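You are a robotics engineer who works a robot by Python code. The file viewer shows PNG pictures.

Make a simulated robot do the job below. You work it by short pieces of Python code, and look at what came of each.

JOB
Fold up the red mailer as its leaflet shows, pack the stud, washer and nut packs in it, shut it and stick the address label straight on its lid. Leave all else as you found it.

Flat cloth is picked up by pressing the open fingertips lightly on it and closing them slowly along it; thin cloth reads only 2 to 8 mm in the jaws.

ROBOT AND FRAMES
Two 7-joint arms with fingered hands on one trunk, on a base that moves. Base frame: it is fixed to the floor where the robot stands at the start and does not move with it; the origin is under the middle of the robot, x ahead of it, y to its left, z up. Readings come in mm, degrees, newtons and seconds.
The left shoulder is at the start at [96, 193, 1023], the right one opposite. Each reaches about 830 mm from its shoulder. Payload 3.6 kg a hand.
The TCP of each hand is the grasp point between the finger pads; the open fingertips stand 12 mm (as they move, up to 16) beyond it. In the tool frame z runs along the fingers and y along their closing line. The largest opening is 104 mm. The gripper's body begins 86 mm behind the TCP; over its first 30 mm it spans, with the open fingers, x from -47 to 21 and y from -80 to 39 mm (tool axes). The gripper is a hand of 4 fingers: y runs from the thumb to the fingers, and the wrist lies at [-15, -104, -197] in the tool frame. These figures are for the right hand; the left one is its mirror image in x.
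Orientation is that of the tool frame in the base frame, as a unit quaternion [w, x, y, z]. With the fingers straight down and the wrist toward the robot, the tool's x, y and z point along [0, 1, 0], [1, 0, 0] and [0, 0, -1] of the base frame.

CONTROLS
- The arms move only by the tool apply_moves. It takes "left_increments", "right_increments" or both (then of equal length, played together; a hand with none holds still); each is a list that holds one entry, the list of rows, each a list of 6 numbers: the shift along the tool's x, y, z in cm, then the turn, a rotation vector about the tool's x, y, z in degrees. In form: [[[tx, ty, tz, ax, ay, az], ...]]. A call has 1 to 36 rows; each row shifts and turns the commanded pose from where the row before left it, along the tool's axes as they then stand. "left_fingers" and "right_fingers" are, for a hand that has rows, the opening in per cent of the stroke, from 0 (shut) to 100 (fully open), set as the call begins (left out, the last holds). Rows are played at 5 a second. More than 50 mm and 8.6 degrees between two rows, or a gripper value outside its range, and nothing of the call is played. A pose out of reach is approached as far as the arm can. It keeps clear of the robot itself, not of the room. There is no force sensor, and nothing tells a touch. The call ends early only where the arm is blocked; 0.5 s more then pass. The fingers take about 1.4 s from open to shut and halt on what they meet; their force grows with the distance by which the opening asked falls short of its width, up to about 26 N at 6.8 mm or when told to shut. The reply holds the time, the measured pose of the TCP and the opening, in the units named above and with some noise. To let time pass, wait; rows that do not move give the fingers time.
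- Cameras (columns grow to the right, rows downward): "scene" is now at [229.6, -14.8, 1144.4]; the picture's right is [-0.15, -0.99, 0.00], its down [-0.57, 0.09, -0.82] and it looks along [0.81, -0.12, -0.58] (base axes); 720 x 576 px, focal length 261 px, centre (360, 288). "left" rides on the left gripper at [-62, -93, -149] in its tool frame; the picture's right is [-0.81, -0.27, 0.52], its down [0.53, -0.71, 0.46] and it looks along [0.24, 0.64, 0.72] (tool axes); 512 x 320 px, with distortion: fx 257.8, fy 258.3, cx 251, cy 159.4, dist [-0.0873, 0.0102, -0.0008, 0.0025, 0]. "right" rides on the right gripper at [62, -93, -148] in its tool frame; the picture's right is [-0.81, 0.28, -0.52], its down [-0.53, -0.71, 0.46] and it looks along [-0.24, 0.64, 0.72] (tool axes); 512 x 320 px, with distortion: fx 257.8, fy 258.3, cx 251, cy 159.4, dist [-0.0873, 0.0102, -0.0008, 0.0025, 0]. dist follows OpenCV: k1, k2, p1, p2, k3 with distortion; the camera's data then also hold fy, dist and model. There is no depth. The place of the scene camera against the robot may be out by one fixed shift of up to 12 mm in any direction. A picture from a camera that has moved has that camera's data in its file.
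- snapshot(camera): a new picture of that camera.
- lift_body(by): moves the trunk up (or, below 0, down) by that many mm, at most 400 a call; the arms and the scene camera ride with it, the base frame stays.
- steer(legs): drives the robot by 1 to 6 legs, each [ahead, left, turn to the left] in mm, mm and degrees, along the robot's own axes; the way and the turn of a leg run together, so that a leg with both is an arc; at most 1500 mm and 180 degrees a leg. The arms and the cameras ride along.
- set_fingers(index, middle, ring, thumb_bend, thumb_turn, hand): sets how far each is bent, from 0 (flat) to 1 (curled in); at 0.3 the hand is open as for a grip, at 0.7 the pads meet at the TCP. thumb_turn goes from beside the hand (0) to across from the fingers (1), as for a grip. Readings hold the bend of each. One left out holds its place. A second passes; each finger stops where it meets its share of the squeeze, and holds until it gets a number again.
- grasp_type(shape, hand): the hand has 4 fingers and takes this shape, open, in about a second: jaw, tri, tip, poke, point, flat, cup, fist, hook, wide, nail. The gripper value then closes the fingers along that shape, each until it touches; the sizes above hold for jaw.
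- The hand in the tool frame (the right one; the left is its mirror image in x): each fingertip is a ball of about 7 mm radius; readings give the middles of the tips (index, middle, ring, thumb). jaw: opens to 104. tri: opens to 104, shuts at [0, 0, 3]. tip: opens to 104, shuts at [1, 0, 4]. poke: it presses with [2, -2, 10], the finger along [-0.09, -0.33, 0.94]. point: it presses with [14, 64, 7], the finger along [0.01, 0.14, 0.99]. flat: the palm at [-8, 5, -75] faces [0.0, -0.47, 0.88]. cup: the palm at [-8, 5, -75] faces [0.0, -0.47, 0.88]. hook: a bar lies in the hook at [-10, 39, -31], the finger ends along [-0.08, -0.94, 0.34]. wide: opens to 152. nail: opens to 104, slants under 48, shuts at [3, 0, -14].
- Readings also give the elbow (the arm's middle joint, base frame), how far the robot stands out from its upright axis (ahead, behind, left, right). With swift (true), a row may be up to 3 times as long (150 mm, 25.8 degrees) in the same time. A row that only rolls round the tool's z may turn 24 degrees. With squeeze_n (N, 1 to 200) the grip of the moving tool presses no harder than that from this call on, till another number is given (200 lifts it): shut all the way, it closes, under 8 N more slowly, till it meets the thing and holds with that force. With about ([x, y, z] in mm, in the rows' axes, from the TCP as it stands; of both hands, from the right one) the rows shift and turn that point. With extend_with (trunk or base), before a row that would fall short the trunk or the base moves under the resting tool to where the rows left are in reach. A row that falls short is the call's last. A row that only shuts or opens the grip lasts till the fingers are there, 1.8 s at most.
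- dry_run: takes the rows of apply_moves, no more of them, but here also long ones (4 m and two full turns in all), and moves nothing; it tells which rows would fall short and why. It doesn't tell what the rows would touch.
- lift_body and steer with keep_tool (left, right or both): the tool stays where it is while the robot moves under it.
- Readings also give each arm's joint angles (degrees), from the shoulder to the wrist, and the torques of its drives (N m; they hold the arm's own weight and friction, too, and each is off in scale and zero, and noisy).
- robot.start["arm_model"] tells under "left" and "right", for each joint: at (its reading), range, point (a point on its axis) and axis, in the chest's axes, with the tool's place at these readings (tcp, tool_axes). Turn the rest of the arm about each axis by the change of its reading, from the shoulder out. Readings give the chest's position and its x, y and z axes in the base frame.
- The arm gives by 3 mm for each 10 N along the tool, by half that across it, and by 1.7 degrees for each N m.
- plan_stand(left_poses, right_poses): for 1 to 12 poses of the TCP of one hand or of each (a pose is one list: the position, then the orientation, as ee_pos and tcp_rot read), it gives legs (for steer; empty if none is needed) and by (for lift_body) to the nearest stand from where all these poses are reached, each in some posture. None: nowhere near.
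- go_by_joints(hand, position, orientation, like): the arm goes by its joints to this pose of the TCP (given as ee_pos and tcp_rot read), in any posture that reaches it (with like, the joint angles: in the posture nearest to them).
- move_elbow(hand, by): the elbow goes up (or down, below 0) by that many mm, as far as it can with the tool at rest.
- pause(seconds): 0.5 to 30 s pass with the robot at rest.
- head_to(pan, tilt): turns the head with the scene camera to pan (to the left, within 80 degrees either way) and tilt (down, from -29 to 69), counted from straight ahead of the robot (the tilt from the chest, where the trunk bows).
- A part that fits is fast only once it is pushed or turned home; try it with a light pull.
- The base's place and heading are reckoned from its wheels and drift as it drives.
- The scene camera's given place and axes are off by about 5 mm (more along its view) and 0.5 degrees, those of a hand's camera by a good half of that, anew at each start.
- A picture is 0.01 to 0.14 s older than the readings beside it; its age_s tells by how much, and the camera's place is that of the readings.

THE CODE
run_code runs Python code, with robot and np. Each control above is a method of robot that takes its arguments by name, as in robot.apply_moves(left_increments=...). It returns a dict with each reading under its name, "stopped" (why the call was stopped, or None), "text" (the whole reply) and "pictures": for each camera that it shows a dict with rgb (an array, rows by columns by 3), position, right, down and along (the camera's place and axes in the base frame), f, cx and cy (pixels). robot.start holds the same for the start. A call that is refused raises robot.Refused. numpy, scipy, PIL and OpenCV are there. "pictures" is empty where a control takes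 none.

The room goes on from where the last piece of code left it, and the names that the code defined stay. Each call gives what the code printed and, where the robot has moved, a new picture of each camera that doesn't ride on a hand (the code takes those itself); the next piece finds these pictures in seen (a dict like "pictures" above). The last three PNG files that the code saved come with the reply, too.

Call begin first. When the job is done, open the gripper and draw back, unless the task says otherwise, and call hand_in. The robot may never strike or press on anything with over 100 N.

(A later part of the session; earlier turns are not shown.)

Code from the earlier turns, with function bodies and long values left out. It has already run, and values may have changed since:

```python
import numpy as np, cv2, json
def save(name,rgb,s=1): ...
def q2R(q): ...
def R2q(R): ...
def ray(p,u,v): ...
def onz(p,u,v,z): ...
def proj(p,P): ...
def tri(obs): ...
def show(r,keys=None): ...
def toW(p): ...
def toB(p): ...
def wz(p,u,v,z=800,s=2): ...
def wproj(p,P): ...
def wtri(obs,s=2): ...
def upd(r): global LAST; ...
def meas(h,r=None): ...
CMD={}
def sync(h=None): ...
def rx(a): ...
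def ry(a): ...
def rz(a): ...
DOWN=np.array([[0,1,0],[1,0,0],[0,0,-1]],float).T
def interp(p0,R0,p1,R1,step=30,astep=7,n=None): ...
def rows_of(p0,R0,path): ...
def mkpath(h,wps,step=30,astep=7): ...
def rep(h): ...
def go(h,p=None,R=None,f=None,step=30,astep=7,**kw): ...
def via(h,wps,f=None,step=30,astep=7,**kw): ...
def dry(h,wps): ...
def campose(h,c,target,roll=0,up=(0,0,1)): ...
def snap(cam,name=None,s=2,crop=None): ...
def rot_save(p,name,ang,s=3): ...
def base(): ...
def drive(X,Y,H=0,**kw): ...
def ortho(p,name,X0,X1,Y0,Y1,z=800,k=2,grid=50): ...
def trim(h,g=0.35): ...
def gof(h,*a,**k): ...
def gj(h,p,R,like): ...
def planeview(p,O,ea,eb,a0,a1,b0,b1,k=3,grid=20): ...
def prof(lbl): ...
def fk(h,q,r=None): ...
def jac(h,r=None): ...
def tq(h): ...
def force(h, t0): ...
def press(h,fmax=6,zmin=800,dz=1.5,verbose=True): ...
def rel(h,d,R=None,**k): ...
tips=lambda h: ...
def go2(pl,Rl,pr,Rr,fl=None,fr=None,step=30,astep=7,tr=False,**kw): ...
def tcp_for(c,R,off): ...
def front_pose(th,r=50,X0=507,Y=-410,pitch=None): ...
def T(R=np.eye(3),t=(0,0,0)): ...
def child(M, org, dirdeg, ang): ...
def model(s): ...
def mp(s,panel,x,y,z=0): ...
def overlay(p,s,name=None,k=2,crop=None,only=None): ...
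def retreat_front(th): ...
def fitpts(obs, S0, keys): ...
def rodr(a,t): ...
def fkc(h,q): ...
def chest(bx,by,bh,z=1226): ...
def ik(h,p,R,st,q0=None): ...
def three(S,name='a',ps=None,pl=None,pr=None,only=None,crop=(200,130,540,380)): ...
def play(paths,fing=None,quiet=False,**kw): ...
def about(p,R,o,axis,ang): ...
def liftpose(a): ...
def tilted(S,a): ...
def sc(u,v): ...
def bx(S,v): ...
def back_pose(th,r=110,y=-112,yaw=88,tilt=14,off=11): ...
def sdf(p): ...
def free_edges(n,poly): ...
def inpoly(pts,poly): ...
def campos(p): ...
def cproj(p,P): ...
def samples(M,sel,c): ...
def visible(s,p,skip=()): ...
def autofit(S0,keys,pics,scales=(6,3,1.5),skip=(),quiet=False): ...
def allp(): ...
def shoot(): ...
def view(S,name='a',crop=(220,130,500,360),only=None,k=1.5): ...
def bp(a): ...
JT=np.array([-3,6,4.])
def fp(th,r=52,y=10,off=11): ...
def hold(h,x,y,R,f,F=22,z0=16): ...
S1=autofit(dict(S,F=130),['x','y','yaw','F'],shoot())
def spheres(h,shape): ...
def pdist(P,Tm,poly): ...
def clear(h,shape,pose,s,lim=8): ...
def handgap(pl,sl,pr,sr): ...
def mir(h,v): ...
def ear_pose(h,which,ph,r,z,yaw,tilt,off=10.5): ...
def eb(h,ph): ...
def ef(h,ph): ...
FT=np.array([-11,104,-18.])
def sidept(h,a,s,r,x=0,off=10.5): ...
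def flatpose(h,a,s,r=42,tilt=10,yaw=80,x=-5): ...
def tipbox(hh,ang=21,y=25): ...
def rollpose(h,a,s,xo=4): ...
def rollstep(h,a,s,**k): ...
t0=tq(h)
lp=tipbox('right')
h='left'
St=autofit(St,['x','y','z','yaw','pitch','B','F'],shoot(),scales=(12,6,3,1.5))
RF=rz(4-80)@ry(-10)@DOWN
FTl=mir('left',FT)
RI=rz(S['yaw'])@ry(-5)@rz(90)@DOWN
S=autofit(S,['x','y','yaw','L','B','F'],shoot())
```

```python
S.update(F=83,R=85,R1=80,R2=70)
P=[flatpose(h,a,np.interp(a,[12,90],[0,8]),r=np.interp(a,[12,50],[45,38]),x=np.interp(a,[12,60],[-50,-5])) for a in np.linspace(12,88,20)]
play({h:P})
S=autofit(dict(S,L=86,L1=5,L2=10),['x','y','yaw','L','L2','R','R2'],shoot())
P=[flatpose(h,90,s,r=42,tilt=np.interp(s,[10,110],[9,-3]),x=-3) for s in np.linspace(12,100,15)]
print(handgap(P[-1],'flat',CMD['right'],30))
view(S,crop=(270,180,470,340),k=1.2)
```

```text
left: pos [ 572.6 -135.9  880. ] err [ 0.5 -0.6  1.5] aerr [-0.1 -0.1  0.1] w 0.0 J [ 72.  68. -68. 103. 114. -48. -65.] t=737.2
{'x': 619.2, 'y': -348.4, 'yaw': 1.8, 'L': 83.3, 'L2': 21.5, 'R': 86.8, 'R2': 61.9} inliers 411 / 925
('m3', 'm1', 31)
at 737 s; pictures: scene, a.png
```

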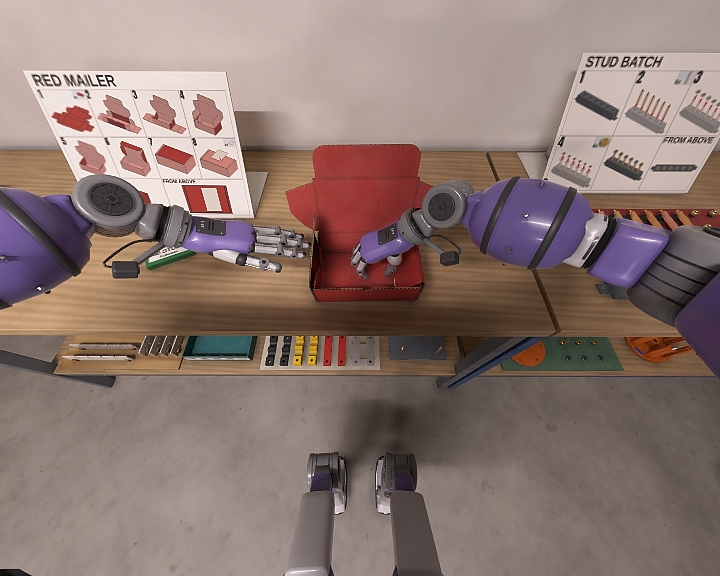

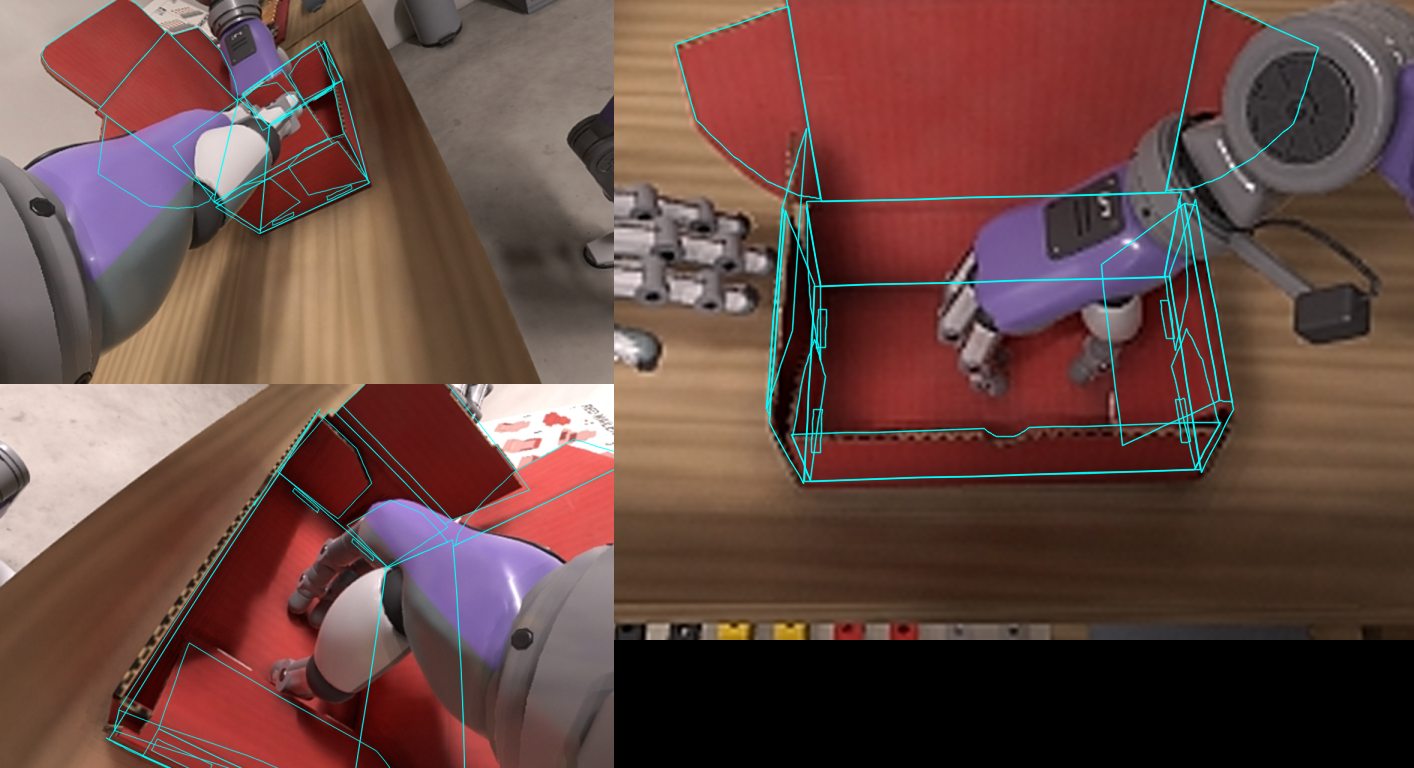

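```python
S.update(x=617,y=-347.5,yaw=2)
P=[flatpose(h,90,s,r=42,tilt=np.interp(s,[10,110],[9,-3]),x=-3) for s in np.linspace(12,80,12)]
play({h:P})
play({h:[flatpose(h,a,s,r=42,tilt=np.interp(s,[10,110],[9,-3]),x=-3) for a,s in [(88,72),(84,62),(78,54),(72,46),(64,40),(56,36),(50,34)]]})
rel(h,[0,35,40]); trim(h)
upd(robot.grasp_type(shape='jaw',hand=h)); go(h,f=49)
rel('right',[0,0,14]); rel('right',[0,10,25]); rel('right',[-20,0,90]); trim('right')
gof('right',bx(S,[-40,-130,150]),rz(60)@ry(-8)@DOWN,f=60)
S=autofit(dict(S,L=62,L1=20,L2=20),['x','y','yaw','L','L2','R','R1','R2','F','B'],shoot(),scales=(12,6,3,1.5)); view(S,crop=(270,180,470,340),k=1.4,only=['floor','R','R1','R2','L','L2'])
```

```text
left: pos [ 578.4 -185.7  872.4] err [-1.  -1.3 -0. ] aerr [-0.4 -0.3  0.3] w 0.0 J [ 80.  59. -75. 106.  95. -50. -42.] t=740.1
left: pos [574.3 -84.5 869. ] err [-1.9 -1.8 -2.2] aerr [ 0.1 -0.  -0. ] w 0.0 J [ 74.  70. -70.  97. 117. -53. -72.] t=742.1
left: pos [577.2 -47.9 912.1] err [ 0.9 -0.1  0.9] aerr [-0.  -0.1 -0. ] w 0.0 J [ 76.  74. -66.  95. 121. -60. -74.] t=743.0
left: pos [577.4 -48.1 911.7] err [ 0.8 -0.3  0.2] aerr [ 0.1  0.  -0. ] w 50.3 J [ 76.  74. -66.  95. 121. -60. -74.] t=745.8
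right: pos [ 608.6 -370.5  820.2] err [-2.8  1.9  1.7] aerr [ 0.1 -0.  -0.1] w 31.1 J [ 83.  36. -83.  91.  90. -48. -50.] t=746.5
right: pos [ 609.7 -362.6  845.4] err [-1.7 -0.2  1.9] aerr [ 0.1 -0.   0. ] w 32.9 J [ 86.  36. -82.  93.  89. -50. -46.] t=747.2
right: pos [ 590.3 -360.5  935.4] err [-1.1  1.9  1.9] aerr [ 0.1 -0.   0. ] w 32.8 J [ 94.  40. -80. 106.  90. -57. -35.] t=748.6
right: pos [ 580.7 -478.3  949.5] err [-0.9  0.6 -3. ] aerr [ 0.3  0.2 -0.1] w 59.7 J [ 85.  67. -74. 121.  84. -42. -12.] t=750.2
{'x': 615.6, 'y': -348.1, 'yaw': 1.1, 'L': 63.4, 'L2': 14.1, 'R': 89.8, 'R1': 197.9, 'R2': -69.8, 'F': 86.6, 'B': 82.5} inliers 523 / 1094
at 750 s; pictures: scene, a.png
```

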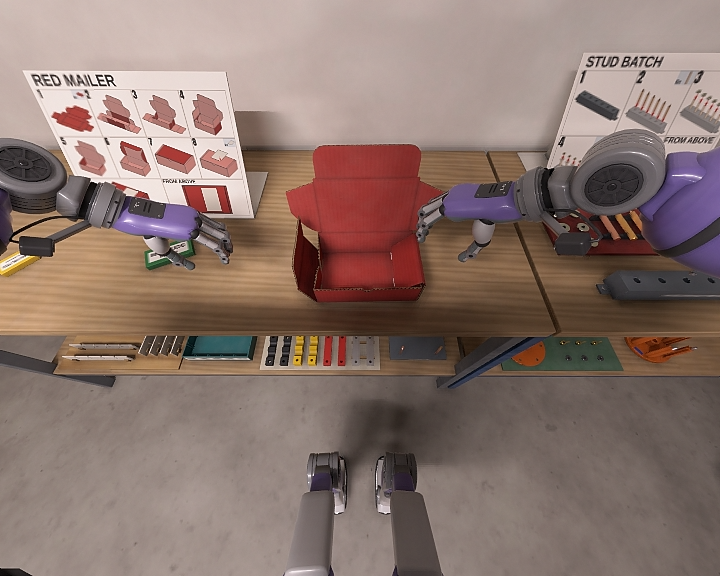

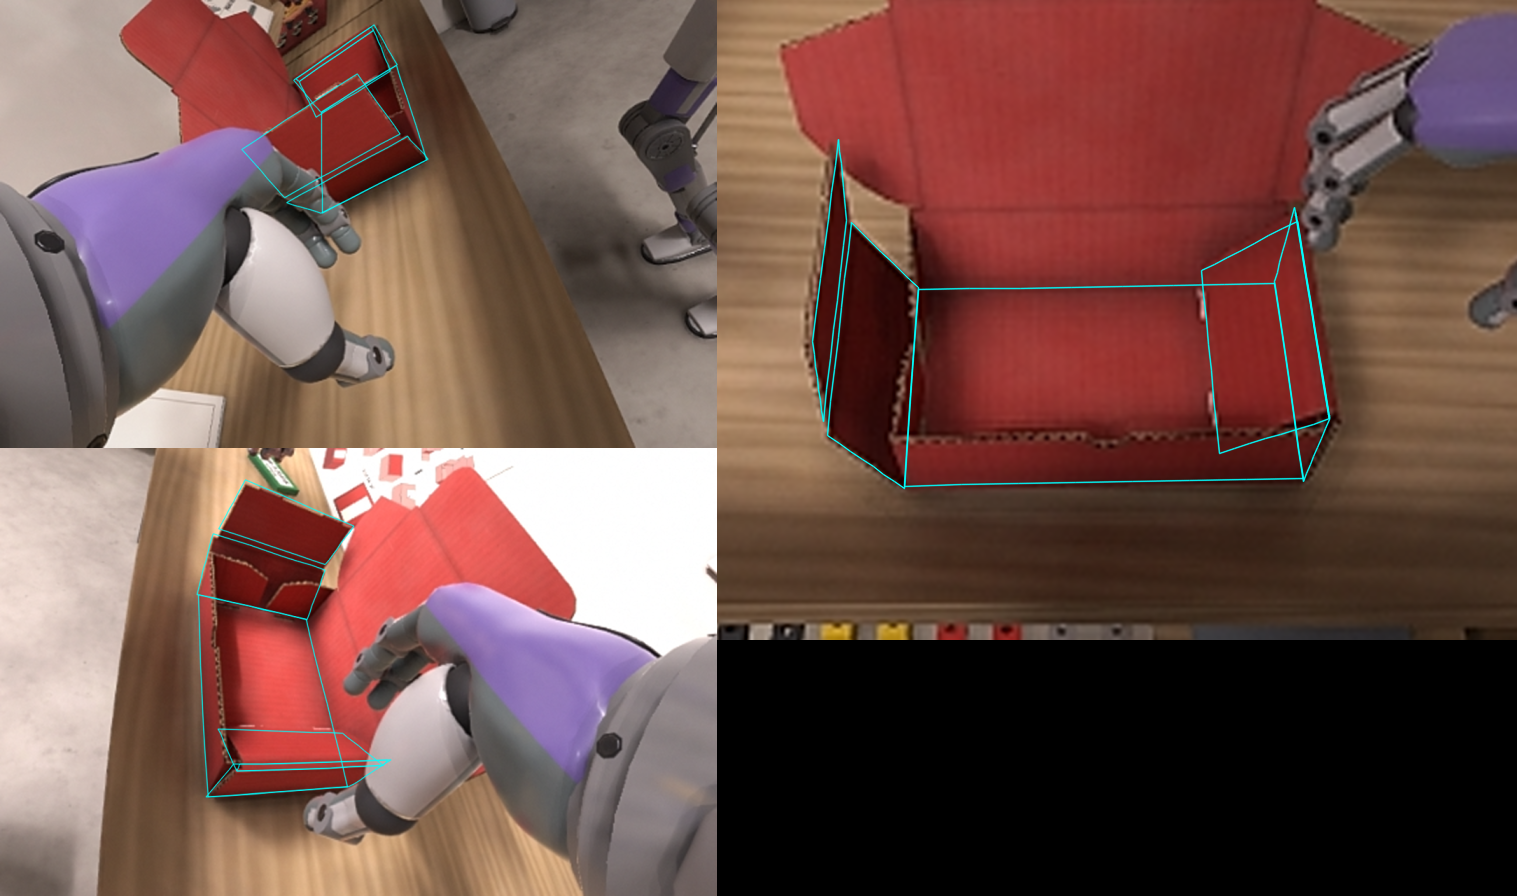

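```python
S.update(x=616,y=-348,yaw=1.3,R=88,R1=70,R2=60,L=63,L1=18,L2=16,F=83,B=83)
h='right'
po,f,t,_=rollpose(h,90,118,xo=-6)
gof(h,po[0]+[0,-2,70],po[1],f=52); go(h,po[0]+[0,-2,0],po[1],step=8)
def rollstep(h,a,s,xo=4,**k):
    po,f,t,_=rollpose(h,a,s,xo); go(h,*po,f=f,step=5,astep=3,quiet=True,**k); return t
for s in (124,136,148,160,170,179):
    t=rollstep(h,90,s,xo=-6); upd(robot.pause(seconds=0.5))
go(h,f=0,squeeze_n=20); print(LAST[h+'_fingertips'])
S=autofit(t,['x','y','yaw'],shoot()); view(None,crop=(330,210,450,320),k=1.2)
```

```text
right: pos [ 602.8 -441.   927.9] err [-1.2 -2.1  0.1] aerr [0.3 0.1 0.3] w 53.6 J [ 85.  51. -71.  96. 113. -59. -62.] t=751.8
right: pos [ 603.8 -441.2  857.9] err [-0.2 -2.2  0.1] aerr [0.2 0.2 0.2] w 53.6 J [ 79.  48. -73.  89. 113. -55. -70.] t=754.1
right: pos [ 605.3 -452.7  839.5] err [ 0.9 -0.8  0.8] aerr [0.3 0.  0. ] w 10.6 J [ 86.  45. -82.  92.  97. -57. -54.] t=762.8
[[4.5, 11.3, 3.2], [-10.4, 10.9, 2.8], [-26.4, 10.2, -0.2], [-0.3, -8.0, 1.3]]
{'x': 620.1, 'y': -345.5, 'yaw': -1.0} inliers 467 / 965
at 763 s; pictures: scene, a.png
```

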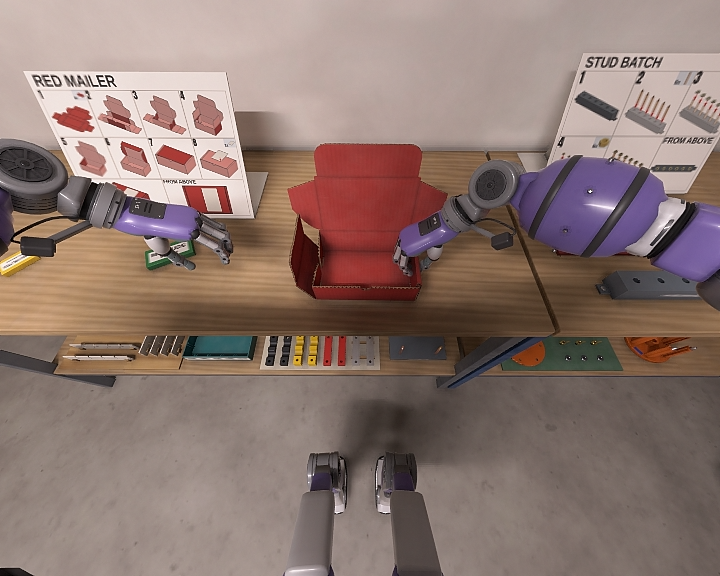

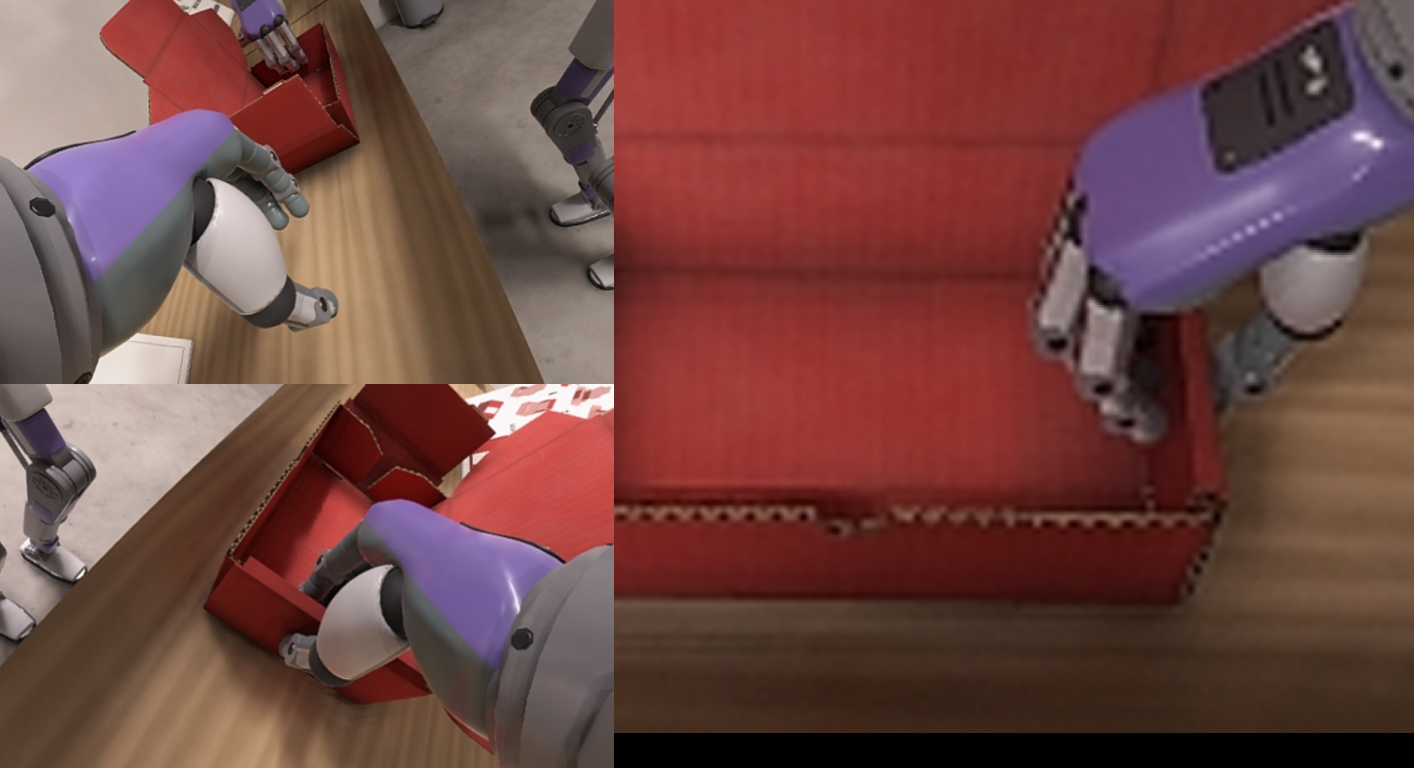

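```python
print(S)
shoot()
print(meas('left'),meas('right'))
view(S,'v.png')
```

```text
{'x': 620.1, 'y': -345.5, 'yaw': -1.0, 'F': 83, 'B': 83, 'lid': 3.4, 'DR': 13, 'T': 0, 'BR': 92.6, 'FR': 95.8, 'BL': 93.6, 'FL': 96.4, 'roll': 0, 'R': 90, 'R1': 89.5, 'R2': 89.5, 'L': 63, 'L1': 18, 'L2': 16}
(array([576.7, -47.5, 910.5]), array([[ 1. ,  0.2,  0. ],
       [ 0.2, -1. , -0.1],
       [ 0. ,  0.1, -1. ]])) (array([ 605.3, -452.7,  839.5]), array([[-1. , -0. ,  0. ],
       [-0. ,  1. , -0.1],
       [ 0. , -0.1, -1. ]]))
at 763 s; pictures: v.png.png
```

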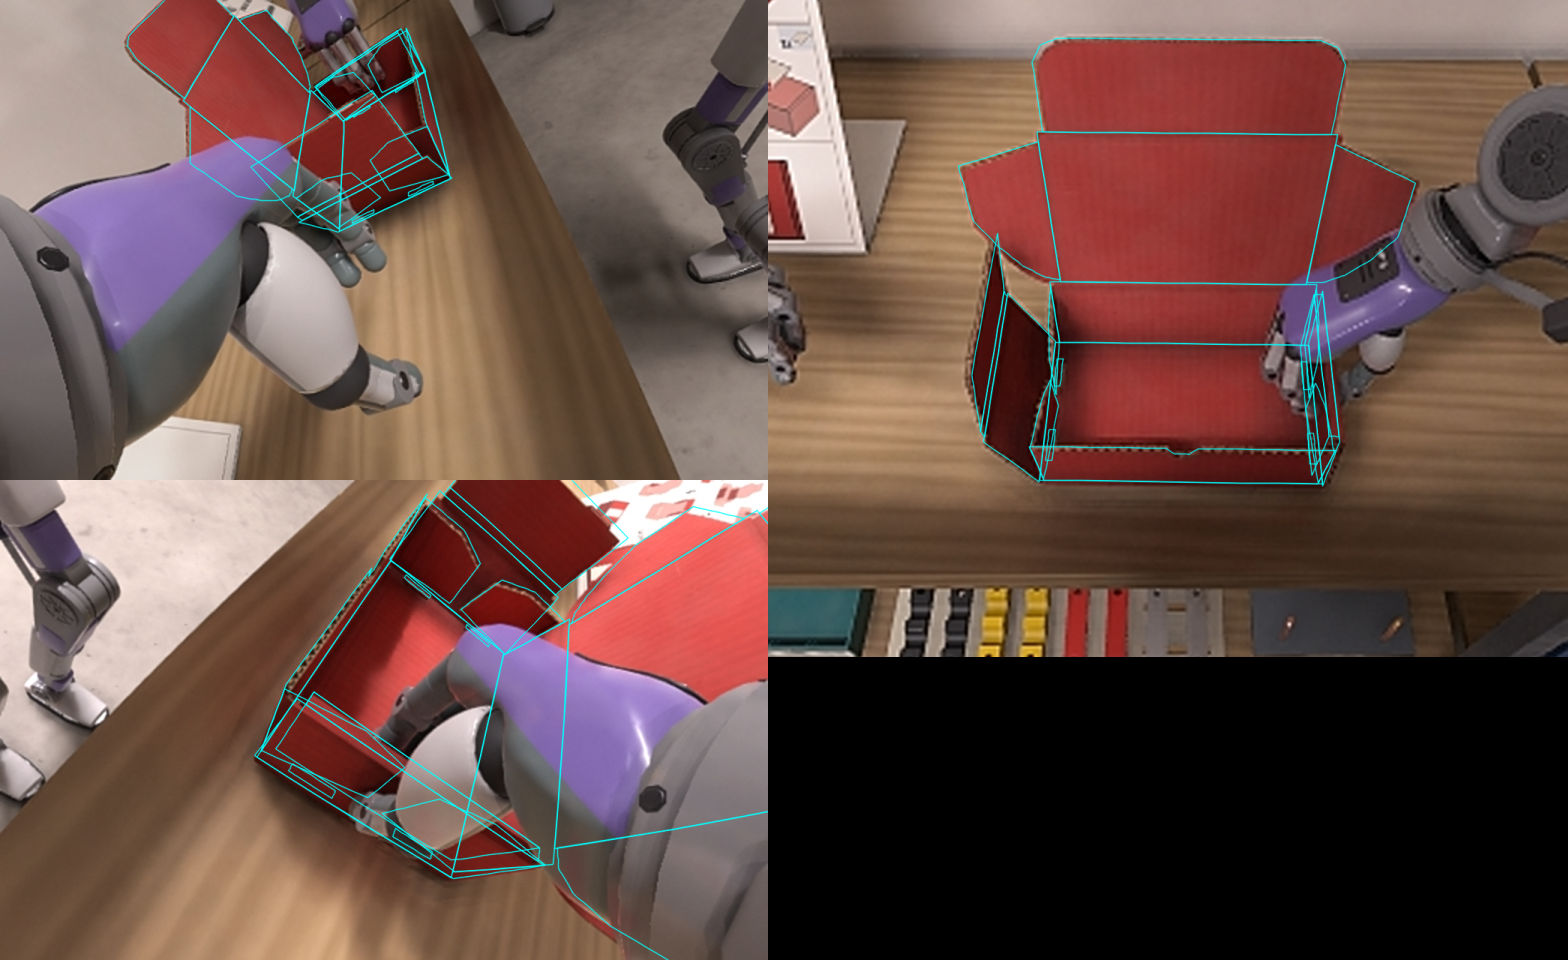

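```python
snap('scene','s',s=5,crop=(250,190,490,320))
snap('right','r',s=3)
snap('left','l',s=3)
```

```text
at 763 s; pictures: s.png, r.png, l.png
```

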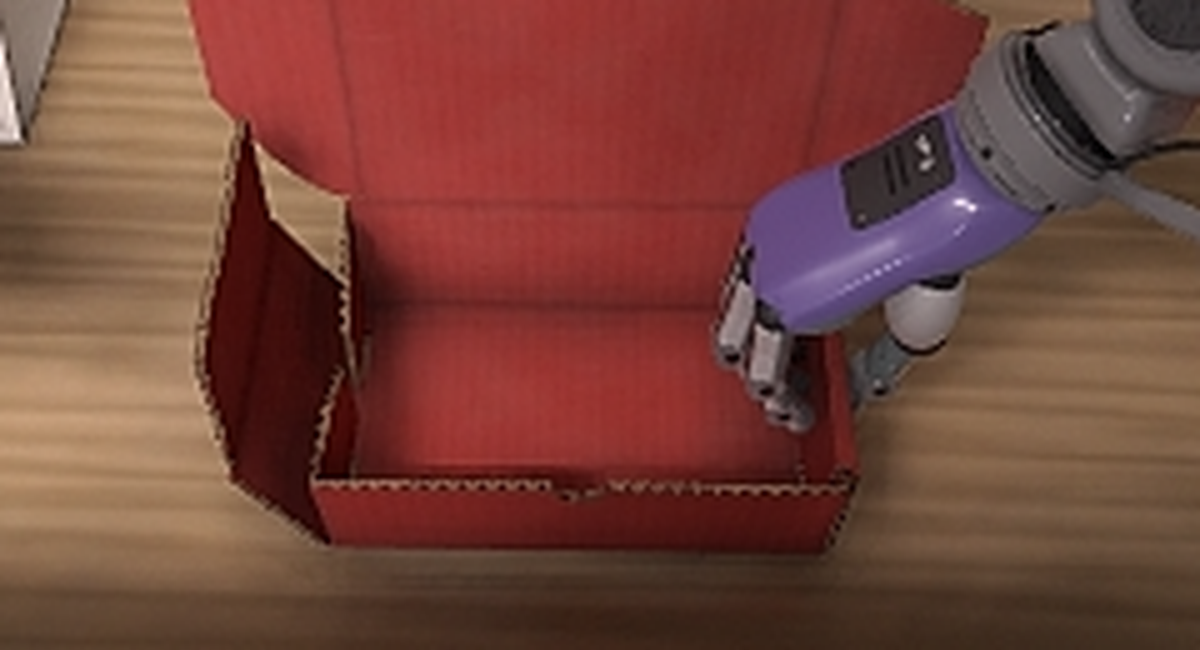

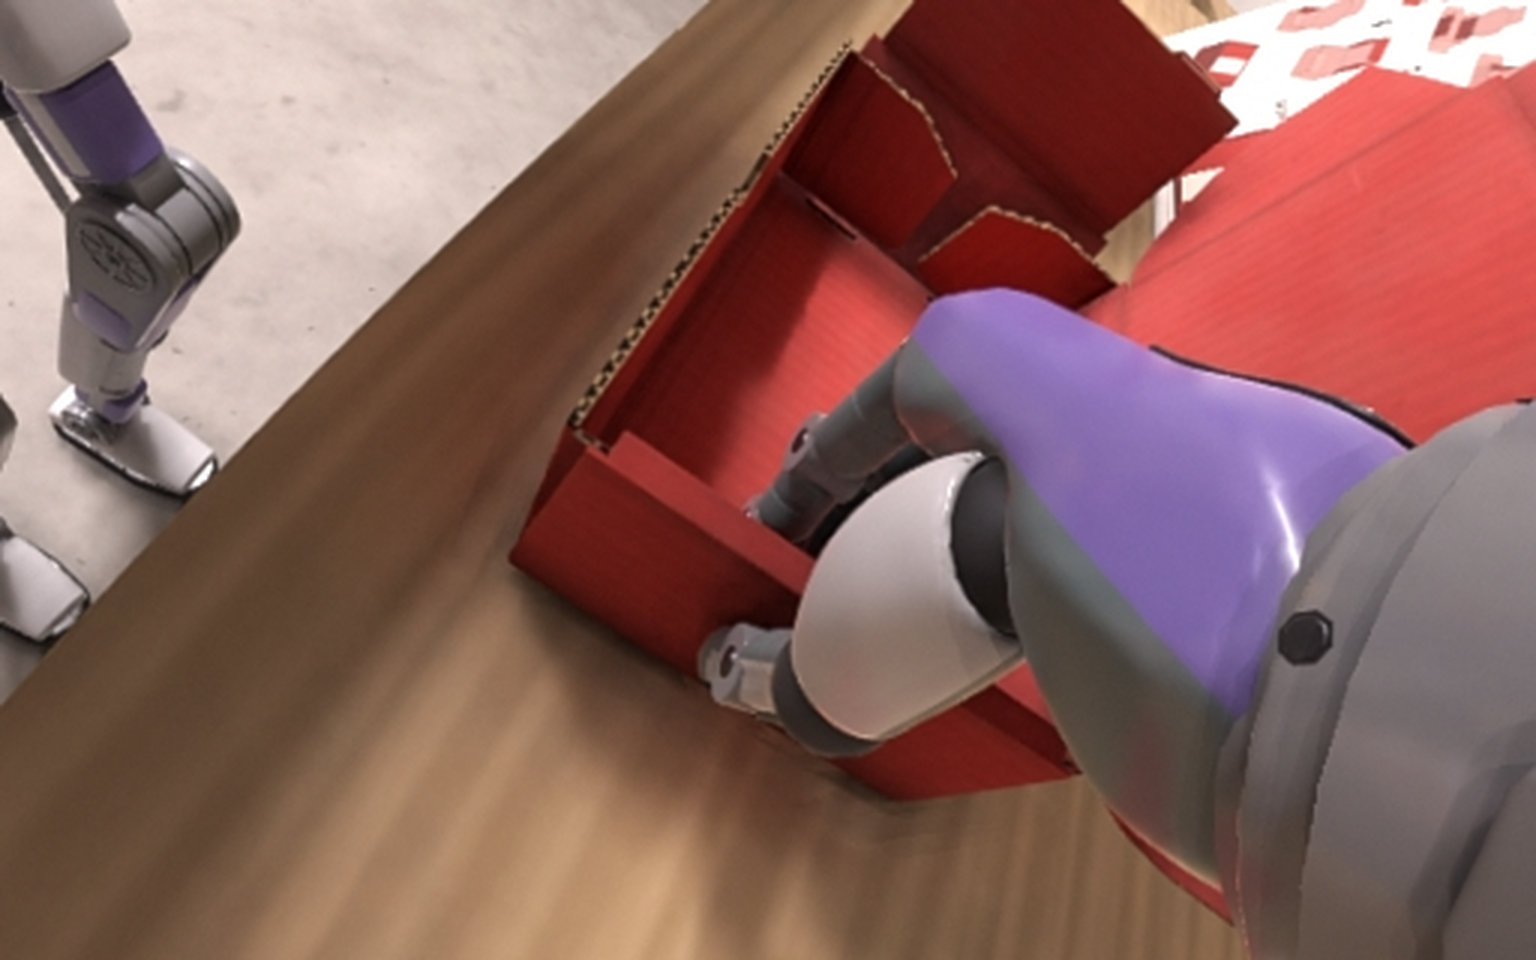

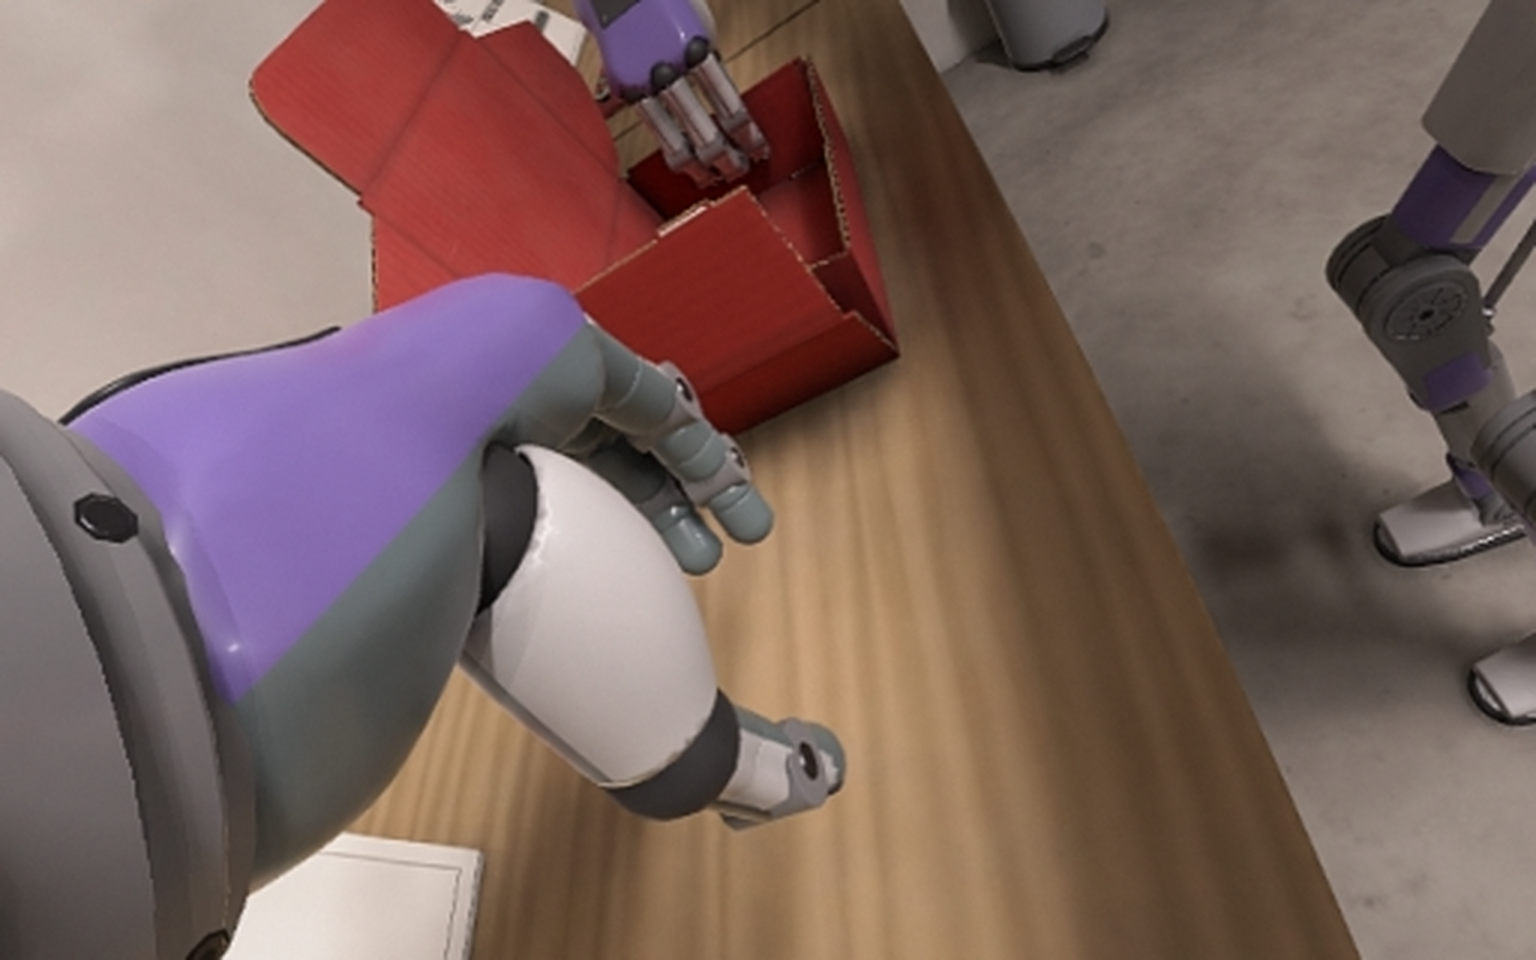

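```python
press('right',8,833,1.0)
def fpl(th,r=50,y=-45,off=10,yaw=-25,tilt=20):
    t=np.radians(th); c=bx(S,[-66.5-r*np.cos(t)-off*np.sin(t),y,r*np.sin(t)-off*np.cos(t)])
    R=rz(S['yaw']+yaw)@ry(-tilt)@DOWN
    return tcp_for(c,R,mir('left',JT)),R
for yaw in (-8,-25):
  for th in (70,83,92):
    po=fpl(th,yaw=yaw); t=dict(S,F=th)
    print(yaw,th,po[0],clear('left',0,po,t),handgap(po,0,CMD['right'],10),ik('left',*po,base()))
```

```text
right press [(837.7, 838.5, -0.5), (836.7, 838.4, -1.8), (835.7, 838.2, -3.7), (834.7, 838.0, -7.5), (833.7, 838.0, -9.8)] [[6.4, 11.2, 3.1], [-10.4, 10.9, 2.8], [-26.4, 10.2, -0.2], [0.0, -8.6, 2.1]]
-8 70 [ 518.9 -390.7  847.8] {'F': 'm3:-8'} ('m1', 'palm', 45) (array([ 53.,  21., -84., 123., -24., -91.,  75.]), 0.0)
-8 83 [ 529.4 -390.9  852.6] {'F': 'm2:-8'} ('m1', 'palm', 35) (array([ 53.,  20., -81., 122., -23., -90.,  73.]), 0.0)
-8 92 [ 537.2 -391.1  854.5] {'F': 'm2:-7'} ('m1', 'palm', 29) (array([ 55.,  21., -82., 122., -21., -90.,  74.]), 0.0)
-25 70 [ 518.7 -388.5  847.8] {'F': 'm3:-8'} ('m1', 'palm', 42) (array([ 54.,  30., -81., 126., -16., -72.,  66.]), 0.0)
-25 83 [ 529.2 -388.7  852.6] {'F': 'm3:-8'} ('m1', 'palm', 32) (array([ 55.,  30., -80., 126., -14., -72.,  65.]), 0.0)
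-25 92 [ 537.  -388.8  854.5] {'F': 'r3:-8'} ('m1', 'palm', 26) (array([ 56.,  30., -79., 125., -13., -71.,  64.]), 0.0)
at 765 s; pictures: scene
```

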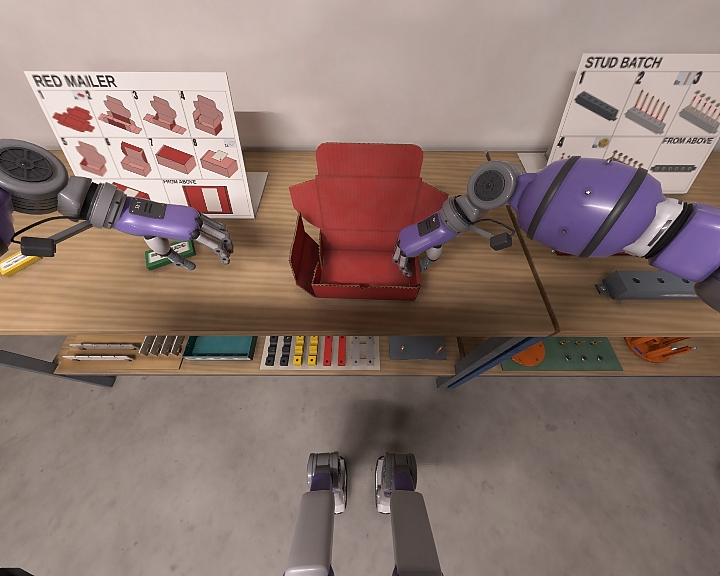

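```python
C,Rr,N=spheres('left','point'); print([(n,np.round(c),r) for c,r,n in zip(C,Rr,N)][:14])
PI=np.array([14,64,0.])
def fpl(th,r=50,y=-45,off=8.5,yaw=-25,tilt=20):
    t=np.radians(th); c=bx(S,[-66.5-r*np.cos(t)-off*np.sin(t),y,r*np.sin(t)-off*np.cos(t)])
    R=rz(S['yaw']+yaw)@ry(-tilt)@DOWN
    return tcp_for(c,R,mir('left',PI)),R
for yaw,tilt in ((-15,15),(-25,20),(-25,28)):
  for th in (70,83,92):
    po=fpl(th,yaw=yaw,tilt=tilt); t=dict(S,F=th)
    print(yaw,th,po[0],clear('left','point',po,t),handgap(po,'point',CMD['right'],10),ik('left',*po,base()))
print(LAST['left_joints'] if 'left_joints' in LAST else LAST.keys())
```

```text
[('i1', array([-12.,  30., -79.]), np.float64(9.0)), ('i1', array([-12.,  34., -71.]), np.float64(8.8)), ('i1', array([-12.,  38., -63.]), np.float64(8.6)), ('i1', array([-13.,  42., -55.]), np.float64(8.4)), ('i1', array([-13.,  46., -47.]), np.float64(8.2)), ('i1', array([-13.,  50., -39.]), np.float64(8.0)), ('i2', array([-13.,  50., -39.]), np.float64(8.0)), ('i2', array([-13.,  53., -31.]), np.float64(7.833333333333334)), ('i2', array([-14.,  57., -22.]), np.float64(7.666666666666667)), ('i2', array([-14.,  60., -14.]), np.float64(7.5)), ('i3', array([-14.,  60., -14.]), np.float64(7.5)), ('i3', array([-14.,  62., -10.]), np.float64(7.500000000000001)), ('i3', array([-14.,  63.,  -5.]), np.float64(7.5)), ('i3', array([-14.,  65.,  -1.]), np.float64(7.5))]
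-15 70 [ 472.2 -358.4  830. ] {'F': 'i3:-3'} ('i3', 'i1', 65) (array([ 49.,  30., -85., 131., -22., -86.,  73.]), 0.0)
-15 83 [ 482.7 -358.6  834.5] {'F': 'i3:-3'} ('i3', 'i1', 56) (array([ 50.,  30., -84., 131., -19., -86.,  72.]), 0.0)
-15 92 [ 490.5 -358.7  836.2] {'F': 'i3:-3'} ('i3', 'i1', 49) (array([ 51.,  30., -83., 130., -18., -85.,  72.]), 0.0)
-25 70 [ 479.8 -349.9  824.7] {'F': 'i3:-3'} ('i3', 'i1', 65) (array([ 48.,  38., -84., 131., -24., -69.,  70.]), 0.0)
-25 83 [ 490.4 -350.1  829.2] {'F': 'i3:-3'} ('i3', 'i1', 56) (array([ 49.,  38., -83., 130., -22., -68.,  69.]), 0.0)
-25 92 [ 498.2 -350.3  830.9] {'F': 'i3:-2'} ('i3', 'i1', 49) (array([ 50.,  38., -82., 130., -21., -68.,  69.]), 0.0)
-25 70 [ 483.1 -351.5  816.5] {'F': 'i3:-3'} ('i3', 'i1', 66) (array([ 44.,  39., -86., 127., -39., -63.,  78.]), 0.0)
-25 83 [ 493.6 -351.7  821. ] {'F': 'i3:-3'} ('i3', 'i1', 56) (array([ 46.,  39., -85., 126., -37., -62.,  77.]), 0.0)
-25 92 [ 501.4 -351.9  822.7] {'F': 'i3:-2'} ('i3', 'i1', 49) (array([ 46.,  39., -85., 126., -36., -62.,  77.]), 0.0)
dict_keys(['stopped', 'text', 'clock', 'left_ee_pos', 'left_tcp_rot', 'left_grip_width', 'left_shape', 'left_bend', 'left_fingertips', 'left_joint angles', 'left_joint torques', 'left_elbow', 'right_ee_pos', 'right_tcp_rot', 'right_grip_width', 'right_shape', 'right_bend', 'right_fingertips', 'right_joint angles', 'right_joint torques', 'right_elbow', "right joints allow a turn about the tool's z of", 'trunk travel left (down, up)', 'robot x, y, heading', 'stands out', 'chest position', 'chest axes', 'head pan, tilt', 'pictures'])
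at 765 s; pictures: none, as the robot has not moved
```

```python
upd(robot.grasp_type(shape='point',hand='left')); print(LAST['left_fingertips'])
po=fpl(66,yaw=-18,tilt=15)
via('left',[(np.array([480,-120,920.]),rz(-50)@ry(-10)@DOWN),(po[0]+[0,0,50],po[1]),po]); trim('left')
print(tips('left'))
shoot(); S1=autofit(S,['x','y','yaw','F','B','lid','L'],allp()); print(S1); view(S1,'v')
```

```text
[[-13.7, 65.4, -1.0], [9.9, -6.7, -54.8], [24.2, -11.3, -56.8], [-17.9, 33.3, -27.0]]
PROBLEM None ['left hand out of reach, approached as far as the arm can: row 8 (row 8: joint 4 at its end (1 is at the shoulder); short by 32.0 mm and 4.0 degrees)'] ['left']
left: pos [ 478.9 -177.6  909.1] err [  8.1 177.9  80.9] aerr [  2.1   3.1 -23.6] w 96.0 J [ 63.  84. -74. 144.  28. -32.  41.] t=768.6
Traceback (most recent call last):
  File "code105", line 4, in <module>
    via('left',[(np.array([480,-120,920.]),rz(-50)@ry(-10)@DOWN),(po[0]+[0,0,50],po[1]),po]); trim('left')
    ~~~^^^^^^^^^^^^^^^^^^^^^^^^^^^^^^^^^^^^^^^^^^^^^^^^^^^^^^^^^^^^^^^^^^^^^^^^^^^^^^^^^^^^^
  File "code5", line 62, in via
    return play({h:mkpath(h,wps,step,astep)},{h:f},**kw)
  File "code48", line 21, in play
    raise RuntimeError('move fell short')
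RuntimeError: move fell short
at 769 s; pictures: scene
```

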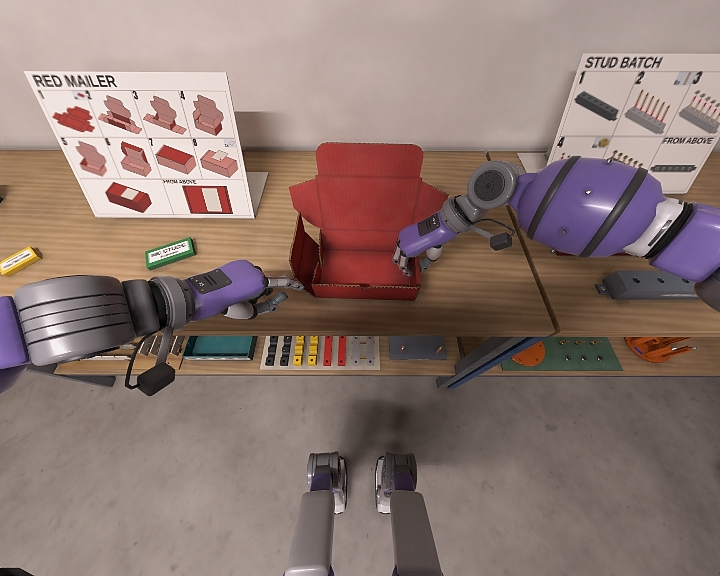

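```python
po=fpl(66,yaw=-18,tilt=15); print(po[0])
wps=[(np.array([475,-200,860.]),rz(-42)@ry(-12)@DOWN),(po[0]+[-3,0,8],po[1]),po]
print(dry('left',wps))
via('left',wps); trim('left')
print(tips('left'))
shoot(); S1=autofit(S,['x','y','yaw','F','B','lid','L'],allp()); print(S1); view(S1,'v')
```

```text
[ 470.8 -355.5  828.2]
every row is in reach
left fingertips at the last pose, as now bent (base frame): [[646.0, -84.0, 844.0], [561.0, -75.0, 881.0], [554.0, -61.0, 886.0], [610.0, -95.0, 862.0]]
left: pos [ 472.6 -355.5  824.6] err [ 1.8 -0.1 -3.6] aerr [-0.4  0.1  0.2] w 96.0 J [ 45.  32. -80. 131. -21. -80.  67.] t=771.0
[[ 523.6 -388.9  842.9]
 [ 454.6 -338.9  880.3]
 [ 454.9 -323.   885.3]
 [ 487.5 -380.5  861.1]]
{'x': 619.8, 'y': -346.8, 'yaw': -2.4, 'F': 88.7, 'B': 83.0, 'lid': 3.5, 'L': 62.2} inliers 445 / 884
{'x': 619.8, 'y': -346.8, 'yaw': -2.4, 'F': 88.7, 'B': 83.0, 'lid': 3.5, 'DR': 13, 'T': 0, 'BR': 92.6, 'FR': 95.8, 'BL': 93.6, 'FL': 96.4, 'roll': 0, 'R': 90, 'R1': 89.5, 'R2': 89.5, 'L': 62.2, 'L1': 18, 'L2': 16}
at 771 s; pictures: scene, v.png
```

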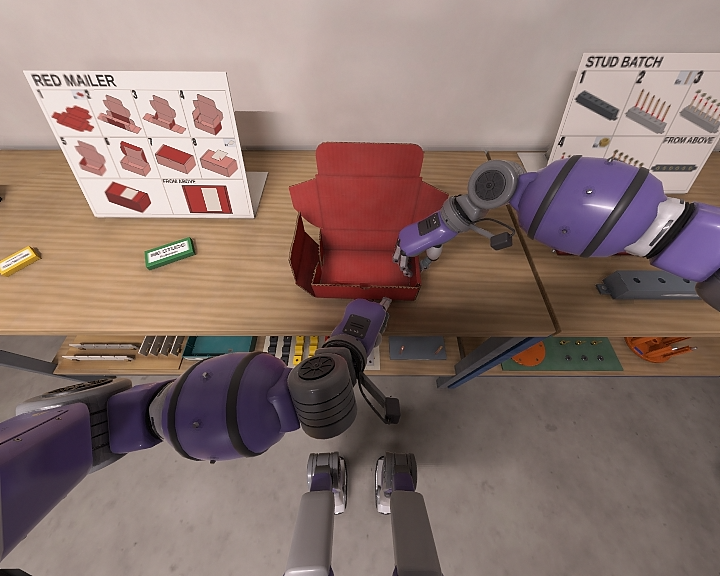

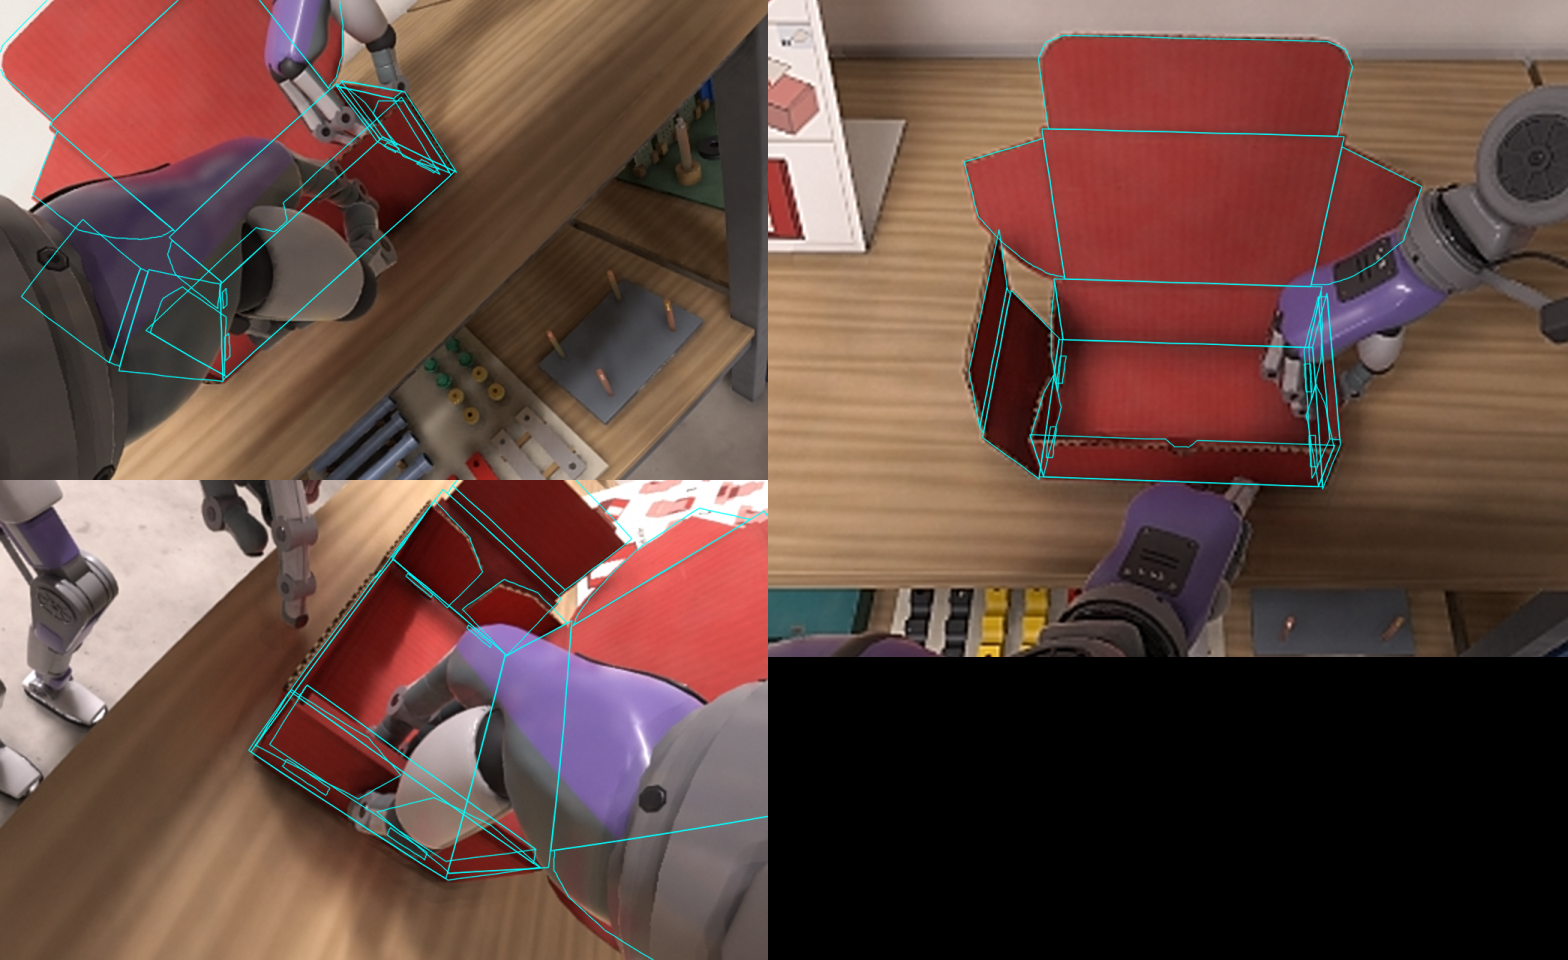

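```python
S.update(x=619.8,y=-346.8,yaw=-2.4,F=84)
go('right',CMD['right'][0],squeeze_n=12,f=0,quiet=True)
gof('left',*fpl(70,yaw=-18,tilt=15),quiet=True)
t0=tq('left')
for th in range(74,96,2):
    go('left',*fpl(th,yaw=-18,tilt=15),quiet=True); F=force('left',t0)
    print(th,F[:3],rz(-S['yaw'])@(tips('left')[0]-bx(S,[0,0,0])))
    if F[0]>8: break
shoot(); S1=autofit(S,['x','y','yaw','F','B','lid','L'],allp()); view(S1,'v')
```

```text
74 [0.8 0.1 0.8] [-90.3 -45.1  45.2]
76 [ 1.8 -0.6 -0.1] [-88.7 -45.1  45.9]
78 [1.4 0.8 0.3] [-87.1 -45.1  46.6]
80 [1.5 0.5 0.4] [-85.4 -45.1  47.2]
82 [1.8 0.4 0.2] [-83.7 -45.1  47.8]
84 [ 1.8 -0.1 -0.2] [-82.  -45.1  48.3]
86 [ 2.3 -0.5  0.2] [-80.3 -45.1  48.7]
88 [ 1.9  1.1 -0.2] [-78.6 -45.1  49.1]
90 [ 4.6 -0.9  0.5] [-76.3 -44.2  48.7]
92 [ 3.9 -0.7  0.1] [-75.1 -44.6  50.3]
94 [3.7 0.6 1.4] [-73.3 -44.6  50.5]
{'x': 622.4, 'y': -347.4, 'yaw': -2.8, 'F': 92.4, 'B': 86.3, 'lid': -0.8, 'L': 62.0} inliers 456 / 889
at 780 s; pictures: scene, v.png
```

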